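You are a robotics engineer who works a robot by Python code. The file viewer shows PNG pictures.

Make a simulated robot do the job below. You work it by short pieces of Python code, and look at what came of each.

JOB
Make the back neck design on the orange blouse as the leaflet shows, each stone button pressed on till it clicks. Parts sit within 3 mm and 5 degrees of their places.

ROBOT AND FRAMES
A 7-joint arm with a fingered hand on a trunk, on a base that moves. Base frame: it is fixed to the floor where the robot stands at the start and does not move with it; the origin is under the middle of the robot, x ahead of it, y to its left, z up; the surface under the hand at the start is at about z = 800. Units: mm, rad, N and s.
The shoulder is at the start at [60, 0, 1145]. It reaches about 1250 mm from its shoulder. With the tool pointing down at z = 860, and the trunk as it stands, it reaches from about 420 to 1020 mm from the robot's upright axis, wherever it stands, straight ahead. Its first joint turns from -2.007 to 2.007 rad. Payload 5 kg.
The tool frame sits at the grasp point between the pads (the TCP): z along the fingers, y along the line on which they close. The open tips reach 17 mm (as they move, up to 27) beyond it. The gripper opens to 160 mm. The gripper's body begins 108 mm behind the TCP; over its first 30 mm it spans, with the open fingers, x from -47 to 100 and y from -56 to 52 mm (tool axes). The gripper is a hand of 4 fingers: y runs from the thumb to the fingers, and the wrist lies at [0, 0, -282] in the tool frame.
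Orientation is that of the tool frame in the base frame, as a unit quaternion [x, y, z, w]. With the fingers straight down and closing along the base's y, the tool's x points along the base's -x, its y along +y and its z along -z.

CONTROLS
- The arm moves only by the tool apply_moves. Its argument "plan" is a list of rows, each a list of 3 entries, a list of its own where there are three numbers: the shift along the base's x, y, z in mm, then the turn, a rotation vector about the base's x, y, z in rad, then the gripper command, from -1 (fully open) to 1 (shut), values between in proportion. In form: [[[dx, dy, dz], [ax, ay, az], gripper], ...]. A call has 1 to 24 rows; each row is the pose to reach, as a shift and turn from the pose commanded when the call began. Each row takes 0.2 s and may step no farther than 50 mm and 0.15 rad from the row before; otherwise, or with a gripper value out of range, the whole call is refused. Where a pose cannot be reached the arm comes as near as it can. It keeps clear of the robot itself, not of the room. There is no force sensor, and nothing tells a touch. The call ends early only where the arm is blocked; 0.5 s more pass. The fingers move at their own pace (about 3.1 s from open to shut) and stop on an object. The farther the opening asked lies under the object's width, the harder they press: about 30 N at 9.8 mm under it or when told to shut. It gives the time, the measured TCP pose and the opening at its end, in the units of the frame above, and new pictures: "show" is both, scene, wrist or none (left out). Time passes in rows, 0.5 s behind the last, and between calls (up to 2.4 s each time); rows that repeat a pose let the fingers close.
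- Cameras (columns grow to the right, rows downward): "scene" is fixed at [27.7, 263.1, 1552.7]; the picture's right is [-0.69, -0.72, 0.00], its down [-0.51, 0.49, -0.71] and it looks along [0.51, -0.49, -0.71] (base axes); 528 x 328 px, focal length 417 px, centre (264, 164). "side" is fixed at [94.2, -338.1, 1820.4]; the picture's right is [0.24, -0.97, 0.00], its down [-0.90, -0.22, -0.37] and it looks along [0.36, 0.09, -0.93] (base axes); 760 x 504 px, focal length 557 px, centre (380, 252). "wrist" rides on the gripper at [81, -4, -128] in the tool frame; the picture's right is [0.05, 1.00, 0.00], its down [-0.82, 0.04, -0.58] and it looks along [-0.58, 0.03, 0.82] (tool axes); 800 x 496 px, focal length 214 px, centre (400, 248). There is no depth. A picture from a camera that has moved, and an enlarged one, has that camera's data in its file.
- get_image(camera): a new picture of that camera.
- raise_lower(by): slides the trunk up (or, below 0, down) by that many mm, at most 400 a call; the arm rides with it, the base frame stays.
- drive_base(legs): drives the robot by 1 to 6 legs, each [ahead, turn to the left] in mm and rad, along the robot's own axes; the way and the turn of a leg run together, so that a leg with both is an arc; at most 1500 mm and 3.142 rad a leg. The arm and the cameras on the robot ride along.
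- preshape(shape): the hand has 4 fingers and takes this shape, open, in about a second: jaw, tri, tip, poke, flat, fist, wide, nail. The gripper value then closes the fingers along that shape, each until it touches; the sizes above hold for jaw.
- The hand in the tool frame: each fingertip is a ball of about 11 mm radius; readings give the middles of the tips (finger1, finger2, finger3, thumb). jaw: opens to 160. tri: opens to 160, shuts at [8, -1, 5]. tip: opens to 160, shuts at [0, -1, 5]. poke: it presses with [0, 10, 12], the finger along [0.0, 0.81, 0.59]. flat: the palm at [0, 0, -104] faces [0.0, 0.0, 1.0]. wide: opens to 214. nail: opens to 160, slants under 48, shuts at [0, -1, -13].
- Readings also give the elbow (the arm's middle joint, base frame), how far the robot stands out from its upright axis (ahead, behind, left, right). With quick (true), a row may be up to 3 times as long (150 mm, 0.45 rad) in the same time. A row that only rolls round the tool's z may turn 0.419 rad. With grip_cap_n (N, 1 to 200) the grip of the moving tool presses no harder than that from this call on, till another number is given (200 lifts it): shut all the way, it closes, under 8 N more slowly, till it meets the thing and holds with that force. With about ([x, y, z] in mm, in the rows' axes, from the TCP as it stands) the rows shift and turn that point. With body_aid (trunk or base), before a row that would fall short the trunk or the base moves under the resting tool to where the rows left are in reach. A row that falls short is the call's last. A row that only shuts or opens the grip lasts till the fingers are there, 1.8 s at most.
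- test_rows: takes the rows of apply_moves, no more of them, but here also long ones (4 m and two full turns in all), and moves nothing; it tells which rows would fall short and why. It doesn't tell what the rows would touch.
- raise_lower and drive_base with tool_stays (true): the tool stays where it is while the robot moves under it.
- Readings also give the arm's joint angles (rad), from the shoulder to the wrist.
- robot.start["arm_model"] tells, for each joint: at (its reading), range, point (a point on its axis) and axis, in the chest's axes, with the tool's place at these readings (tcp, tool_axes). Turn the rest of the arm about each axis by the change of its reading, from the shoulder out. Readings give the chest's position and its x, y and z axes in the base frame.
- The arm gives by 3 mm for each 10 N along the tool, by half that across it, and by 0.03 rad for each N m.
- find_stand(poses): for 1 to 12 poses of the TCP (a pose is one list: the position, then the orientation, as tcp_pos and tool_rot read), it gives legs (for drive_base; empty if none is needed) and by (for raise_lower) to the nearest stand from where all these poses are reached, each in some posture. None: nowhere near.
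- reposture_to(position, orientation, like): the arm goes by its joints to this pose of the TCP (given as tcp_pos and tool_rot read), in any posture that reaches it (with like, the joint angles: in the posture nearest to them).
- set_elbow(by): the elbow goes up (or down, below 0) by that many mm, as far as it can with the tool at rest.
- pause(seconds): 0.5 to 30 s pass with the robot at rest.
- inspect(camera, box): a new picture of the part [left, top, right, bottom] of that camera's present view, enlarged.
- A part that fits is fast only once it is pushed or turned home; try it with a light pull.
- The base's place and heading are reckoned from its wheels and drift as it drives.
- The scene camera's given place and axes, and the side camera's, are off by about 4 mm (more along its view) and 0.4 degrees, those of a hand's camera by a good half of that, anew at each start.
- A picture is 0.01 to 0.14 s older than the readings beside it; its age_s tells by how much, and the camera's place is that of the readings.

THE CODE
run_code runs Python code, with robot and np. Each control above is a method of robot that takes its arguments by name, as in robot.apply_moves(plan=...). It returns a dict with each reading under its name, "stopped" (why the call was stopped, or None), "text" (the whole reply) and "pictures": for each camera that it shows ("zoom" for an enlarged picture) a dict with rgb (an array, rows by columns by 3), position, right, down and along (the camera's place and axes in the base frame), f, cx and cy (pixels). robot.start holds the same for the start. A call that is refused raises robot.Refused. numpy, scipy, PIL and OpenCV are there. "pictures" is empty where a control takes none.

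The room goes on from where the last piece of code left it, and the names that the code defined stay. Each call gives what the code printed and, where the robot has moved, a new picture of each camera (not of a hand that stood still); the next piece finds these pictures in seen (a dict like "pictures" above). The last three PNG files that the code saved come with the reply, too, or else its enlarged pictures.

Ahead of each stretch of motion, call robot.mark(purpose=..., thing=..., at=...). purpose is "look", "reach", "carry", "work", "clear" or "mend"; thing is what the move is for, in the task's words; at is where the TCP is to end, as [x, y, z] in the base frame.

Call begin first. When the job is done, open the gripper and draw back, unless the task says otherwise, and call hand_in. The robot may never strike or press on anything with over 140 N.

Request:
begin()

```text
The code runs in /workdir/runs/start0.
time_s: 0.0
tcp_pos: [539.9, 37.1, 1089.8]
tool_rot: [0.0, 1.0, 0.0, 0.0]
grip_width: 159.9
shape: jaw
fingertips: [[30.1, 90.1, 7.3], [0.2, 89.3, 7.4], [-30.6, 90.4, 6.7], [0.1, -92.1, 3.8]]
joint angles: [0.389, 0.131, 0.501, 2.157, -0.082, 0.873, -1.41]
elbow: [164.5, -18.0, 1633.9]
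trunk travel left (down, up): [-500.0, 490.0]
robot x, y, heading: [0.4, -1.3, 0.003]
stands out: [599.0, 310.0, 350.0, 350.0]
chest position: [0.7, -0.0, 1145.8]
chest axes: [[1.0, 0.0, 0.0], [0.0, 1.0, -0.0001], [0.0, 0.0001, 1.0]]
at 0 s; pictures: scene, wrist, side
```

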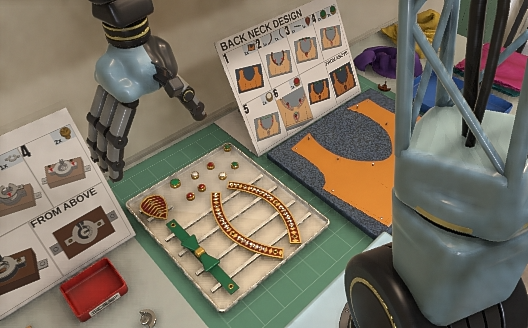

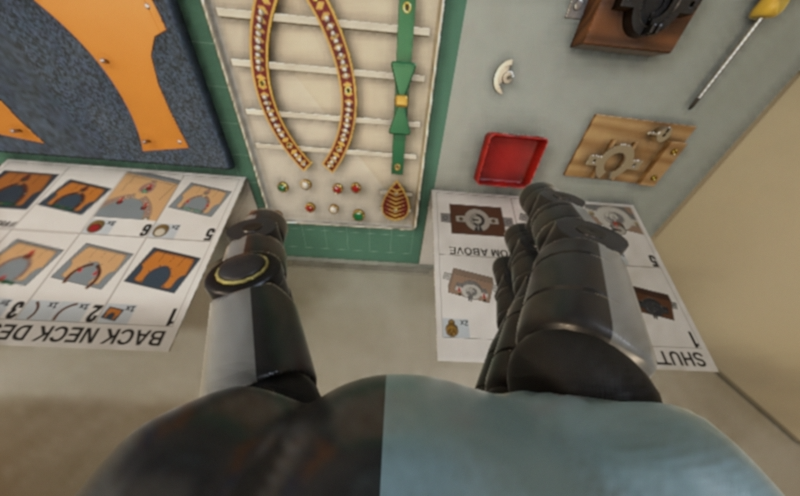

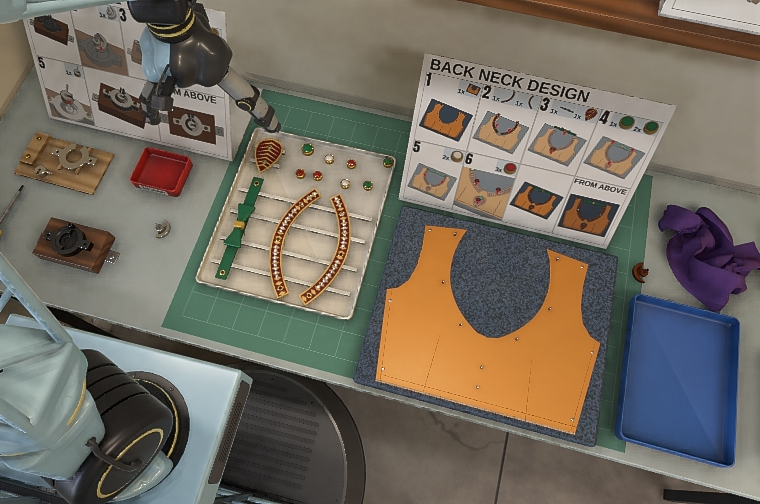

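```python
import numpy as np, json
from PIL import Image
print(robot.start.keys())
print(robot.start['arm_model'])
for k,v in robot.start['pictures'].items():
    print(k,{a:(b if a!='rgb' else b.shape) for a,b in v.items()})
def zoom(cam,box,name):
    r=robot.inspect(camera=cam,box=box)
    p=r['pictures']['zoom']
    Image.fromarray(p['rgb']).save(name)
    print(name,p['rgb'].shape,{a:b for a,b in p.items() if a!='rgb'})
    return p
z1=zoom('side',[395,45,685,255],'leaf.png')
z2=zoom('side',[185,115,405,325],'tray.png')
z3=zoom('side',[350,200,630,450],'blouse.png')
```

```text
dict_keys(['stopped', 'text', 'time_s', 'tcp_pos', 'tool_rot', 'grip_width', 'shape', 'fingertips', 'joint angles', 'elbow', 'trunk travel left (down, up)', 'robot x, y, heading', 'stands out', 'chest position', 'chest axes', 'pictures', 'arm_model'])
{'at': [0.38851, 0.13073, 0.50056, 2.15635, -0.08186, 0.87197, -1.4097], 'range': [[-1.95477, 1.95477], [-0.31416, 2.70526], [-2.56563, 2.56563], [0.03491, 2.56563], [-2.86234, 2.86234], [-2.00713, 2.00713], [-3.00197, 3.00197]], 'point': [[59.9, -0.1, -99.9], [59.9, -0.1, 0.1], [78.0, -7.5, 148.6], [162.8, -19.8, 490.1], [302.1, -0.7, 428.2], [538.9, 37.8, 226.6], [538.9, 37.8, 156.6]], 'axis': [[0.0, 0.0001, -1.0], [0.3789, 0.9255, 0.0001], [0.1206, -0.0495, 0.9915], [-0.108, 0.9922, 0.0626], [0.7557, 0.1229, -0.6433], [-0.1604, 0.9871, 0.0001], [0.0001, 0.0001, -1.0]], 'slides': [False, False, False, False, False, False, False], 'tcp': [538.9, 37.8, -55.1], 'tool_axes': [[-1.0, 0.0001, -0.0001], [0.0001, 1.0, 0.0001], [0.0001, 0.0001, -1.0]]}
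scene {'position': array([  27.7,  263.1, 1552.7]), 'right': array([-0.6905, -0.7233,  0.    ]), 'down': array([-0.5127,  0.4894, -0.7054]), 'along': array([ 0.5103, -0.4871, -0.7088]), 'f': 416.6, 'cx': 264.0, 'cy': 164.0, 'age_s': 0.024, 'rgb': (328, 528, 3)}
wrist {'position': array([ 457.6,   32.8, 1216.7]), 'right': array([-5.270e-02,  9.986e-01, -1.000e-04]), 'down': array([0.8155, 0.043 , 0.577 ]), 'along': array([ 0.5763,  0.0303, -0.8167]), 'f': 214.0, 'cx': 400.0, 'cy': 248.0, 'age_s': 0.024, 'rgb': (496, 800, 3)}
side {'position': array([  94.2, -338.1, 1820.4]), 'right': array([ 0.2354, -0.9719,  0.    ]), 'down': array([-0.9035, -0.2188, -0.3686]), 'along': array([ 0.3583,  0.0868, -0.9296]), 'f': 556.8, 'cx': 380.0, 'cy': 252.0, 'age_s': 0.022, 'rgb': (504, 760, 3)}
leaf.png (504, 760, 3) {'position': array([  94.2, -338.1, 1820.4]), 'right': array([ 0.2354, -0.9719,  0.    ]), 'down': array([-0.9035, -0.2188, -0.3686]), 'along': array([ 0.3583,  0.0868, -0.9296]), 'f': 1336.4, 'cx': -4.0, 'cy': 496.8, 'age_s': 0.022}
tray.png (504, 760, 3) {'position': array([  94.2, -338.1, 1820.4]), 'right': array([ 0.2354, -0.9719,  0.    ]), 'down': array([-0.9035, -0.2188, -0.3686]), 'along': array([ 0.3583,  0.0868, -0.9296]), 'f': 1336.4, 'cx': 584.0, 'cy': 328.8, 'age_s': 0.022}
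blouse.png (504, 760, 3) {'position': array([  94.2, -338.1, 1820.4]), 'right': array([ 0.2354, -0.9719,  0.    ]), 'down': array([-0.9035, -0.2188, -0.3686]), 'along': array([ 0.3583,  0.0868, -0.9296]), 'f': 1122.6, 'cx': 158.2, 'cy': 104.8, 'age_s': 0.022}
at 0 s; pictures: leaf.png, tray.png, blouse.png
```

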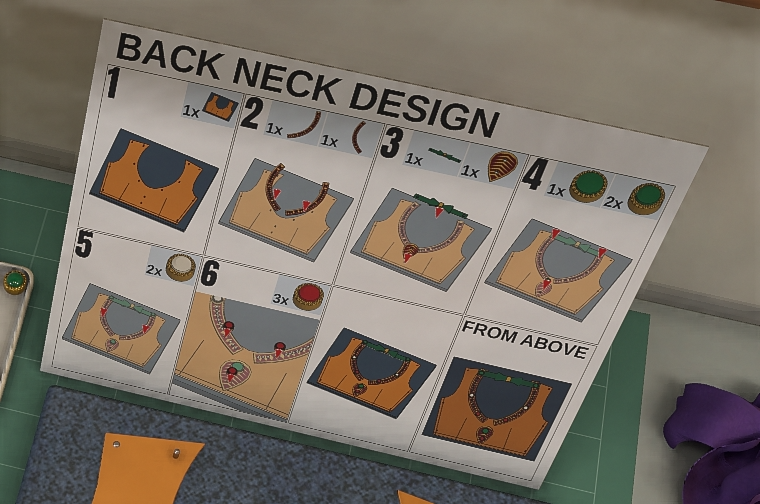

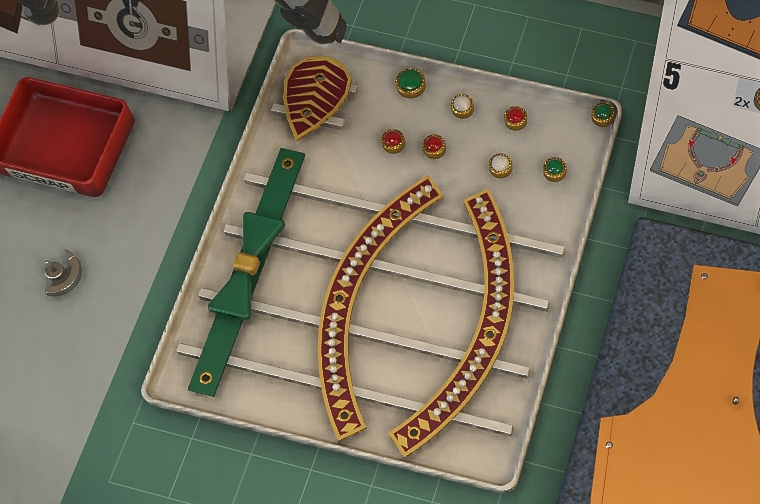

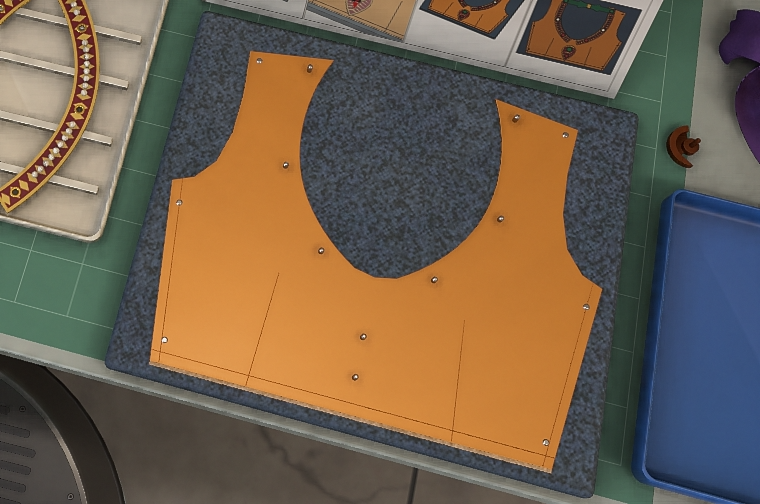

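```python
z=zoom('side',[470,75,550,155],'l2.png')
z=zoom('side',[525,85,610,175],'l3.png')
z=zoom('side',[580,95,670,185],'l4.png')
```

```text
l2.png (504, 760, 3) {'position': array([  94.2, -338.1, 1820.4]), 'right': array([ 0.2354, -0.9719,  0.    ]), 'down': array([-0.9035, -0.2188, -0.3686]), 'along': array([ 0.3583,  0.0868, -0.9296]), 'f': 3508.1, 'cx': -439.0, 'cy': 1115.1, 'age_s': 0.022}
l3.png (504, 760, 3) {'position': array([  94.2, -338.1, 1820.4]), 'right': array([ 0.2354, -0.9719,  0.    ]), 'down': array([-0.9035, -0.2188, -0.3686]), 'along': array([ 0.3583,  0.0868, -0.9296]), 'f': 3118.3, 'cx': -670.0, 'cy': 935.2, 'age_s': 0.022}
l4.png (504, 760, 3) {'position': array([  94.2, -338.1, 1820.4]), 'right': array([ 0.2354, -0.9719,  0.    ]), 'down': array([-0.9035, -0.2188, -0.3686]), 'along': array([ 0.3583,  0.0868, -0.9296]), 'f': 3118.3, 'cx': -992.0, 'cy': 879.2, 'age_s': 0.022}
at 0 s; pictures: l2.png, l3.png, l4.png
```

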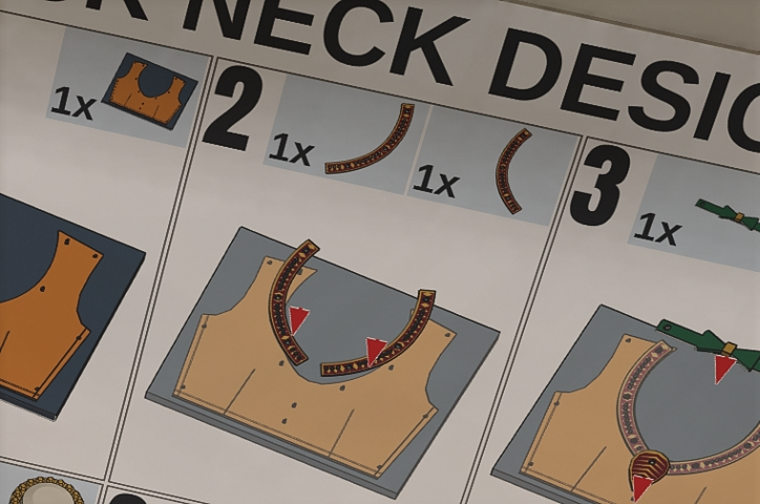

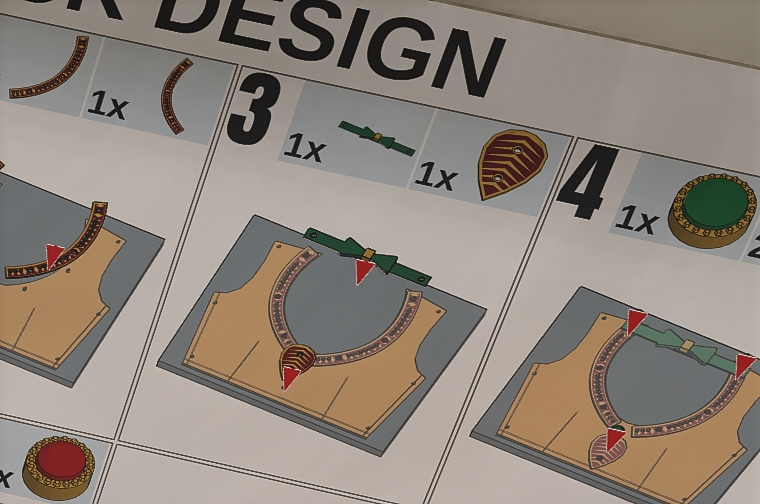

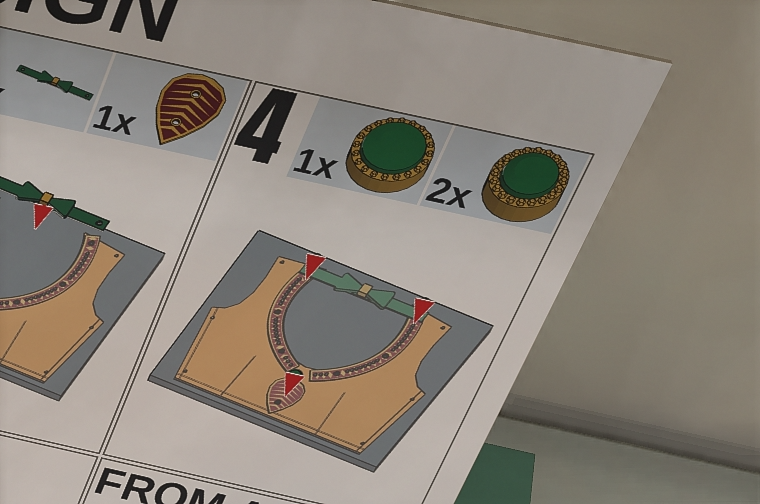

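```python
z=zoom('side',[400,135,485,215],'l5.png')
z=zoom('side',[450,150,530,225],'l6.png')
z=zoom('side',[545,165,635,245],'l8.png')
```

```text
l5.png (504, 760, 3) {'position': array([  94.2, -338.1, 1820.4]), 'right': array([ 0.2354, -0.9719,  0.    ]), 'down': array([-0.9035, -0.2188, -0.3686]), 'along': array([ 0.3583,  0.0868, -0.9296]), 'f': 3508.1, 'cx': -13.8, 'cy': 737.1, 'age_s': 0.022}
l6.png (504, 760, 3) {'position': array([  94.2, -338.1, 1820.4]), 'right': array([ 0.2354, -0.9719,  0.    ]), 'down': array([-0.9035, -0.2188, -0.3686]), 'along': array([ 0.3583,  0.0868, -0.9296]), 'f': 3741.9, 'cx': -359.2, 'cy': 685.4, 'age_s': 0.022}
l8.png (504, 760, 3) {'position': array([  94.2, -338.1, 1820.4]), 'right': array([ 0.2354, -0.9719,  0.    ]), 'down': array([-0.9035, -0.2188, -0.3686]), 'along': array([ 0.3583,  0.0868, -0.9296]), 'f': 3508.1, 'cx': -943.0, 'cy': 548.1, 'age_s': 0.022}
at 0 s; pictures: l5.png, l6.png, l8.png
```

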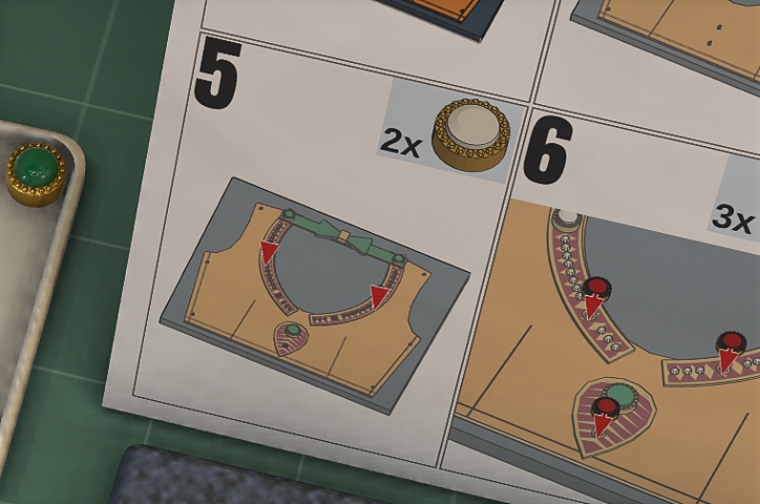

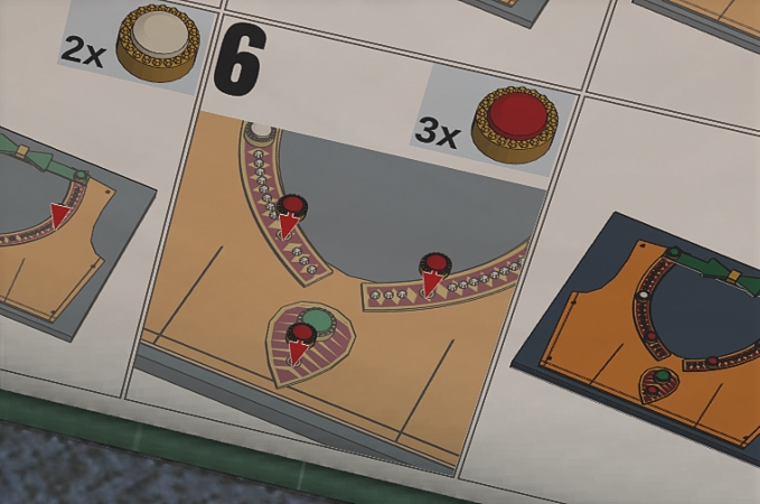

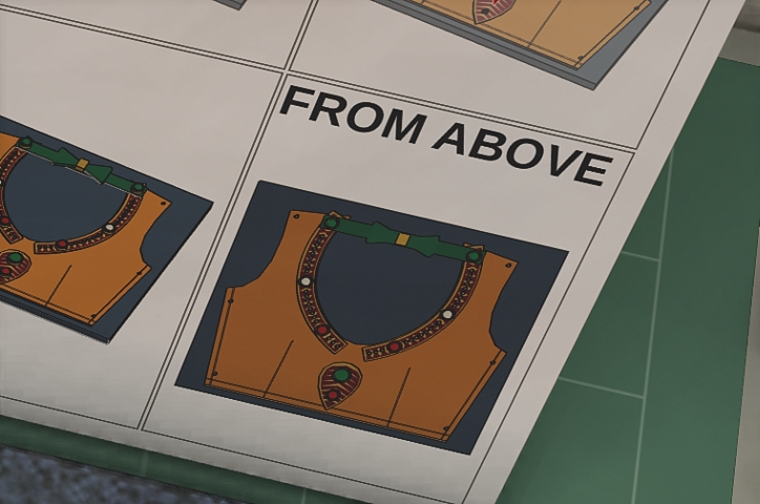

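```python
zb=zoom('side',[290,135,400,200],'b1.png')
zp=zoom('side',[230,125,310,205],'b2.png')
zq=zoom('side',[430,310,530,400],'b3.png')
```

```text
b1.png (504, 760, 3) {'position': array([  94.2, -338.1, 1820.4]), 'right': array([ 0.2354, -0.9719,  0.    ]), 'down': array([-0.9035, -0.2188, -0.3686]), 'along': array([ 0.3583,  0.0868, -0.9296]), 'f': 3847.2, 'cx': 621.8, 'cy': 835.8, 'age_s': 0.022}
b2.png (504, 760, 3) {'position': array([  94.2, -338.1, 1820.4]), 'right': array([ 0.2354, -0.9719,  0.    ]), 'down': array([-0.9035, -0.2188, -0.3686]), 'along': array([ 0.3583,  0.0868, -0.9296]), 'f': 3508.1, 'cx': 1073.0, 'cy': 800.1, 'age_s': 0.022}
b3.png (504, 760, 3) {'position': array([  94.2, -338.1, 1820.4]), 'right': array([ 0.2354, -0.9719,  0.    ]), 'down': array([-0.9035, -0.2188, -0.3686]), 'along': array([ 0.3583,  0.0868, -0.9296]), 'f': 3118.3, 'cx': -180.0, 'cy': -324.8, 'age_s': 0.022}
at 0 s; pictures: b1.png, b2.png, b3.png
```

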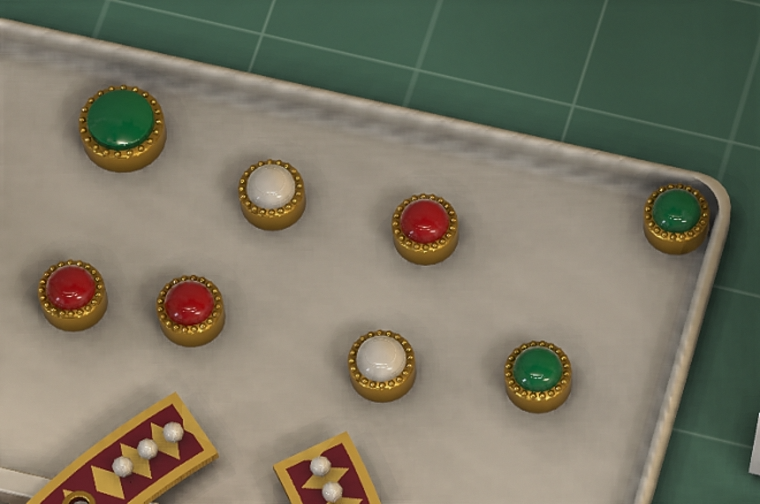

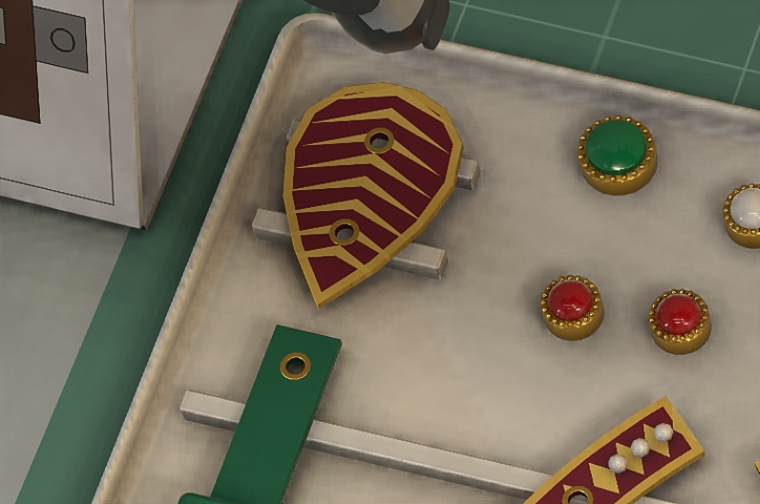

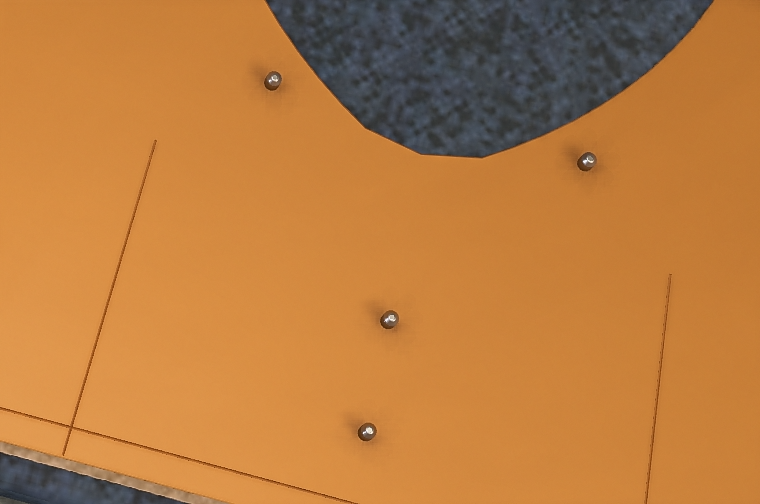

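```python
sb=zoom('scene',[160,135,250,210],'s1.png')
sp=zoom('scene',[120,135,335,315],'s2.png')
sq=zoom('scene',[280,90,410,230],'s3.png')
```

```text
s1.png (328, 528, 3) {'position': array([  27.7,  263.1, 1552.7]), 'right': array([-0.6905, -0.7233,  0.    ]), 'down': array([-0.5127,  0.4894, -0.7054]), 'along': array([ 0.5103, -0.4871, -0.7088]), 'f': 1822.0, 'cx': 522.0, 'cy': 126.8, 'age_s': 0.024}
s2.png (328, 528, 3) {'position': array([  27.7,  263.1, 1552.7]), 'right': array([-0.6905, -0.7233,  0.    ]), 'down': array([-0.5127,  0.4894, -0.7054]), 'along': array([ 0.5103, -0.4871, -0.7088]), 'f': 759.2, 'cx': 330.5, 'cy': 52.8, 'age_s': 0.024}
s3.png (328, 528, 3) {'position': array([  27.7,  263.1, 1552.7]), 'right': array([-0.6905, -0.7233,  0.    ]), 'down': array([-0.5127,  0.4894, -0.7054]), 'along': array([ 0.5103, -0.4871, -0.7088]), 'f': 976.1, 'cx': 74.2, 'cy': 173.4, 'age_s': 0.024}
at 0 s; pictures: s1.png, s2.png, s3.png
```

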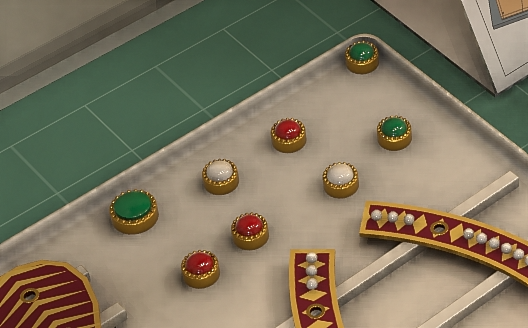

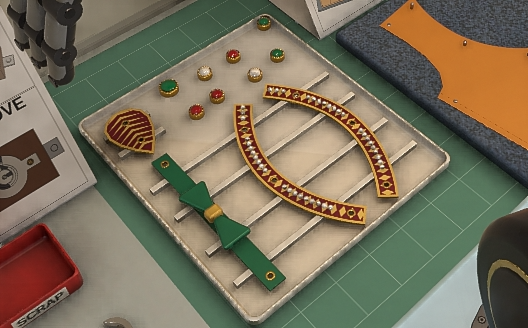

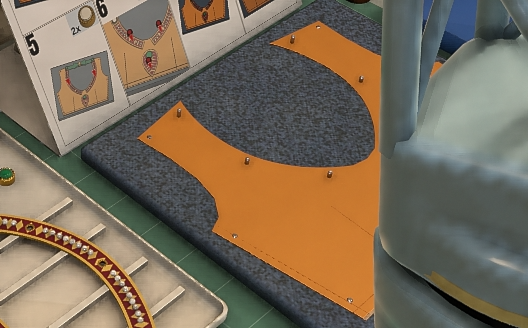

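```python
import cv2, pickle
from scipy.spatial.transform import Rotation as Rot
def camd(p): return {k:(np.array(p[k],float) if k in('position','right','down','along') else p[k]) for k in ('position','right','down','along','f','cx','cy')}
def ray(p,u,v):
    d=p['along']+p['right']*(u-p['cx'])/p['f']+p['down']*(v-p['cy'])/p['f']
    return np.array(p['position'],float), d/np.linalg.norm(d)
def onz(p,u,v,z):
    o,d=ray(p,u,v); return o+d*(z-o[2])/d[2]
def proj(p,X):
    X=np.array(X,float)-p['position']
    w=X@p['along']
    return np.stack([p['cx']+p['f']*(X@p['right'])/w, p['cy']+p['f']*(X@p['down'])/w],-1)
def tri(rays):
    A=np.zeros((3,3));b=np.zeros(3)
    for o,d in rays:
        M=np.eye(3)-np.outer(d,d);A+=M;b+=M@o
    X=np.linalg.solve(A,b)
    return X,[np.linalg.norm(np.cross(X-o,d)) for o,d in rays]
def mosaic(cam,box,s=6):
    # stitched enlargement of box, s x
    base=robot.start['pictures'][cam]['rgb'].shape
    H,W=base[:2]
    tw,th=W/s,H/s
    l,t,r,b=box
    out=np.zeros((int((b-t)*s),int((r-l)*s),3),np.uint8)
    cx0,cy0=W/2,H/2
    f0=robot.start['pictures'][cam]['f']
    res=None
    y=t
    while y<b:
        x=l
        while x<r:
            xx=min(x,W-tw); yy=min(y,H-th)
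            p=robot.inspect(camera=cam,box=[xx,yy,xx+tw,yy+th])['pictures']['zoom']
            k=p['f']/f0
            # output pixel (U,V) (edge coordinates) -> base px l+U/s ; tile px = (base-cx0)*k+cx
            M=np.array([[k/s,0,(l+0.5/s-cx0)*k+p['cx']-0.5],[0,k/s,(t+0.5/s-cy0)*k+p['cy']-0.5]])
            im=cv2.warpAffine(p['rgb'],M,(out.shape[1],out.shape[0]),flags=cv2.INTER_LINEAR|cv2.WARP_INVERSE_MAP)
            m=cv2.warpAffine(np.full(p['rgb'].shape[:2],255,np.uint8),M,(out.shape[1],out.shape[0]),flags=cv2.INTER_LINEAR|cv2.WARP_INVERSE_MAP)==255
            out[m]=im[m]
            res=p
            x+=tw-2
        y+=th-2
    c=camd(res); c['f']=f0*s; c['cx']=(cx0-l)*s; c['cy']=(cy0-t)*s; c['rgb']=out
    return c
def save(p,name): Image.fromarray(p['rgb'] if isinstance(p,dict) else p).save(name)
SD_tray=mosaic('side',[190,120,400,325]); save(SD_tray,'sd_tray.png')
SD_bl=mosaic('side',[370,215,610,440]); save(SD_bl,'sd_bl.png')
SC_all=mosaic('scene',[120,90,400,320]); save(SC_all,'sc_all.png')
print(SD_tray['rgb'].shape,SD_bl['rgb'].shape,SC_all['rgb'].shape)
```

```text
(1230, 1260, 3) (1350, 1440, 3) (1380, 1680, 3)
at 0 s; pictures: sd_tray.png, sd_bl.png, sc_all.png
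```

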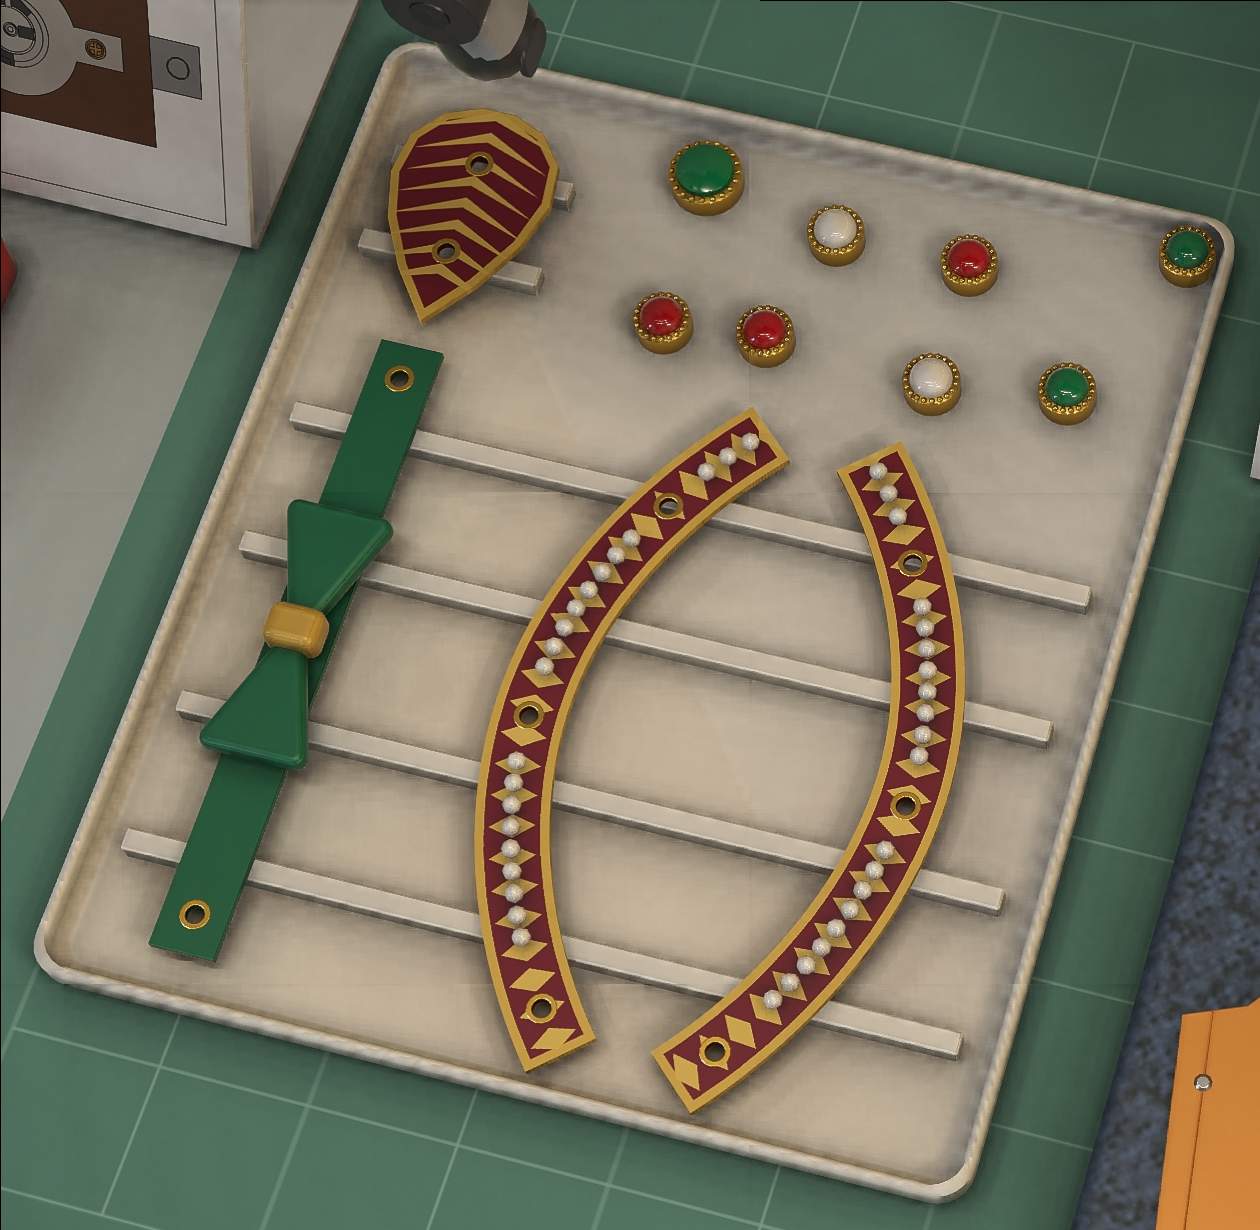

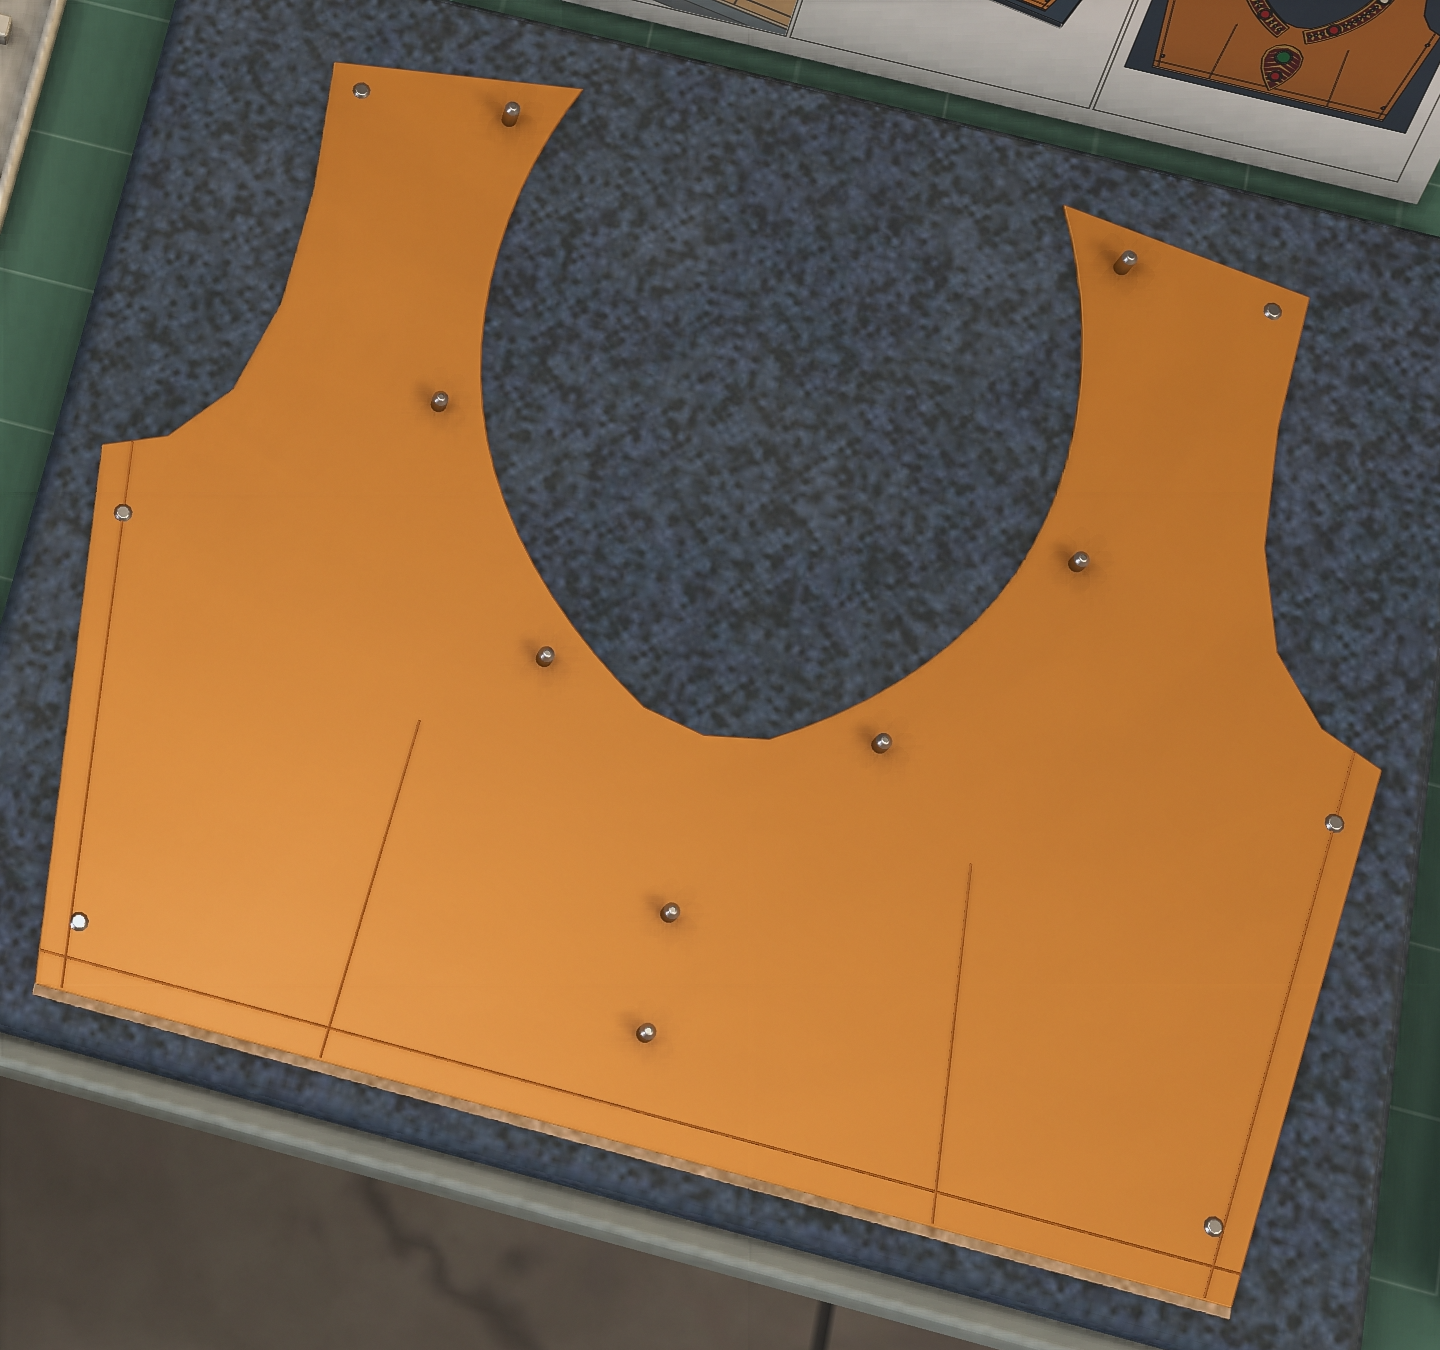

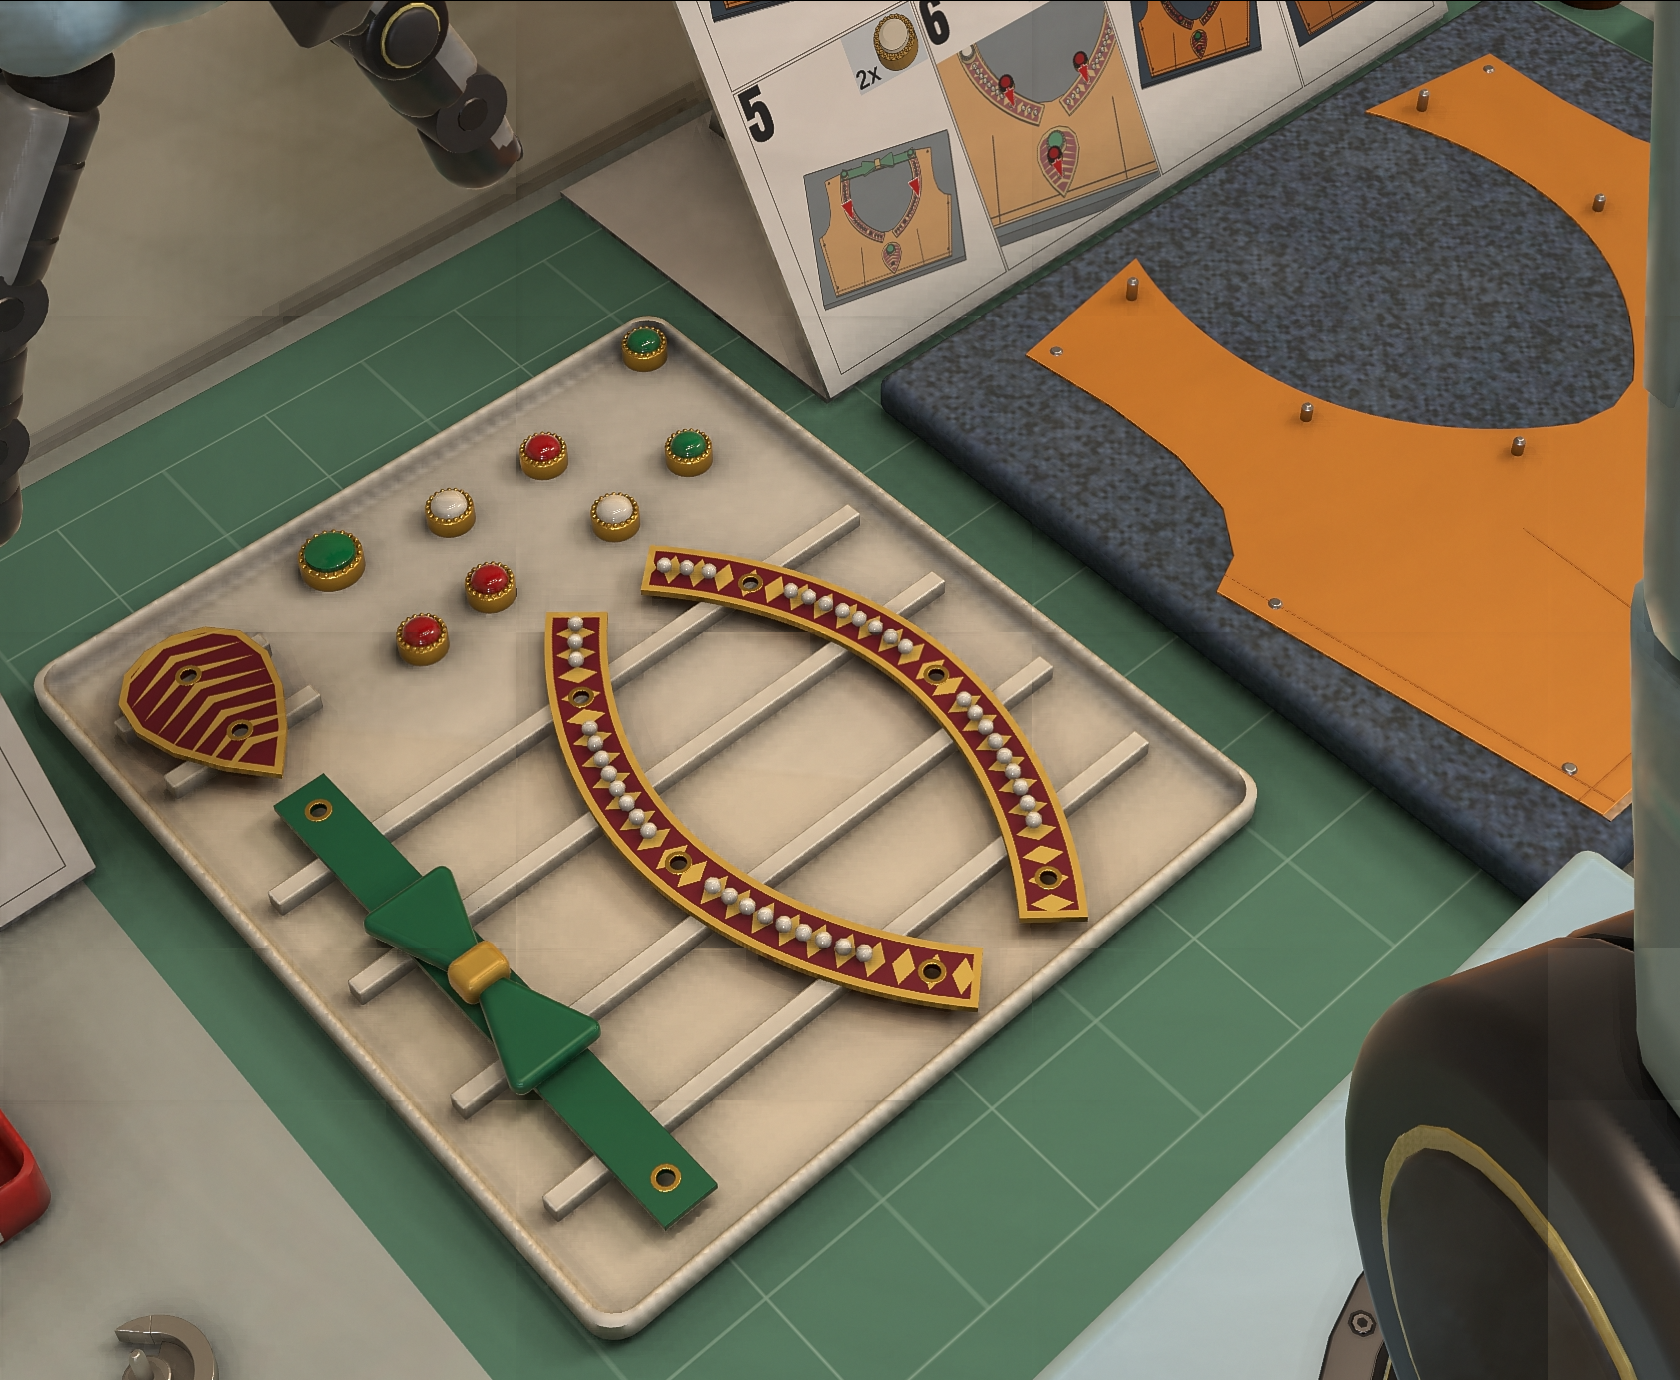

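```python
W0=mosaic('wrist',[200,0,450,235],s=6); save(W0,'w0.png')
W0b=mosaic('wrist',[0,0,240,180],s=6); save(W0b,'w0b.png')
```

```text
at 0 s; pictures: w0.png, w0b.png
```

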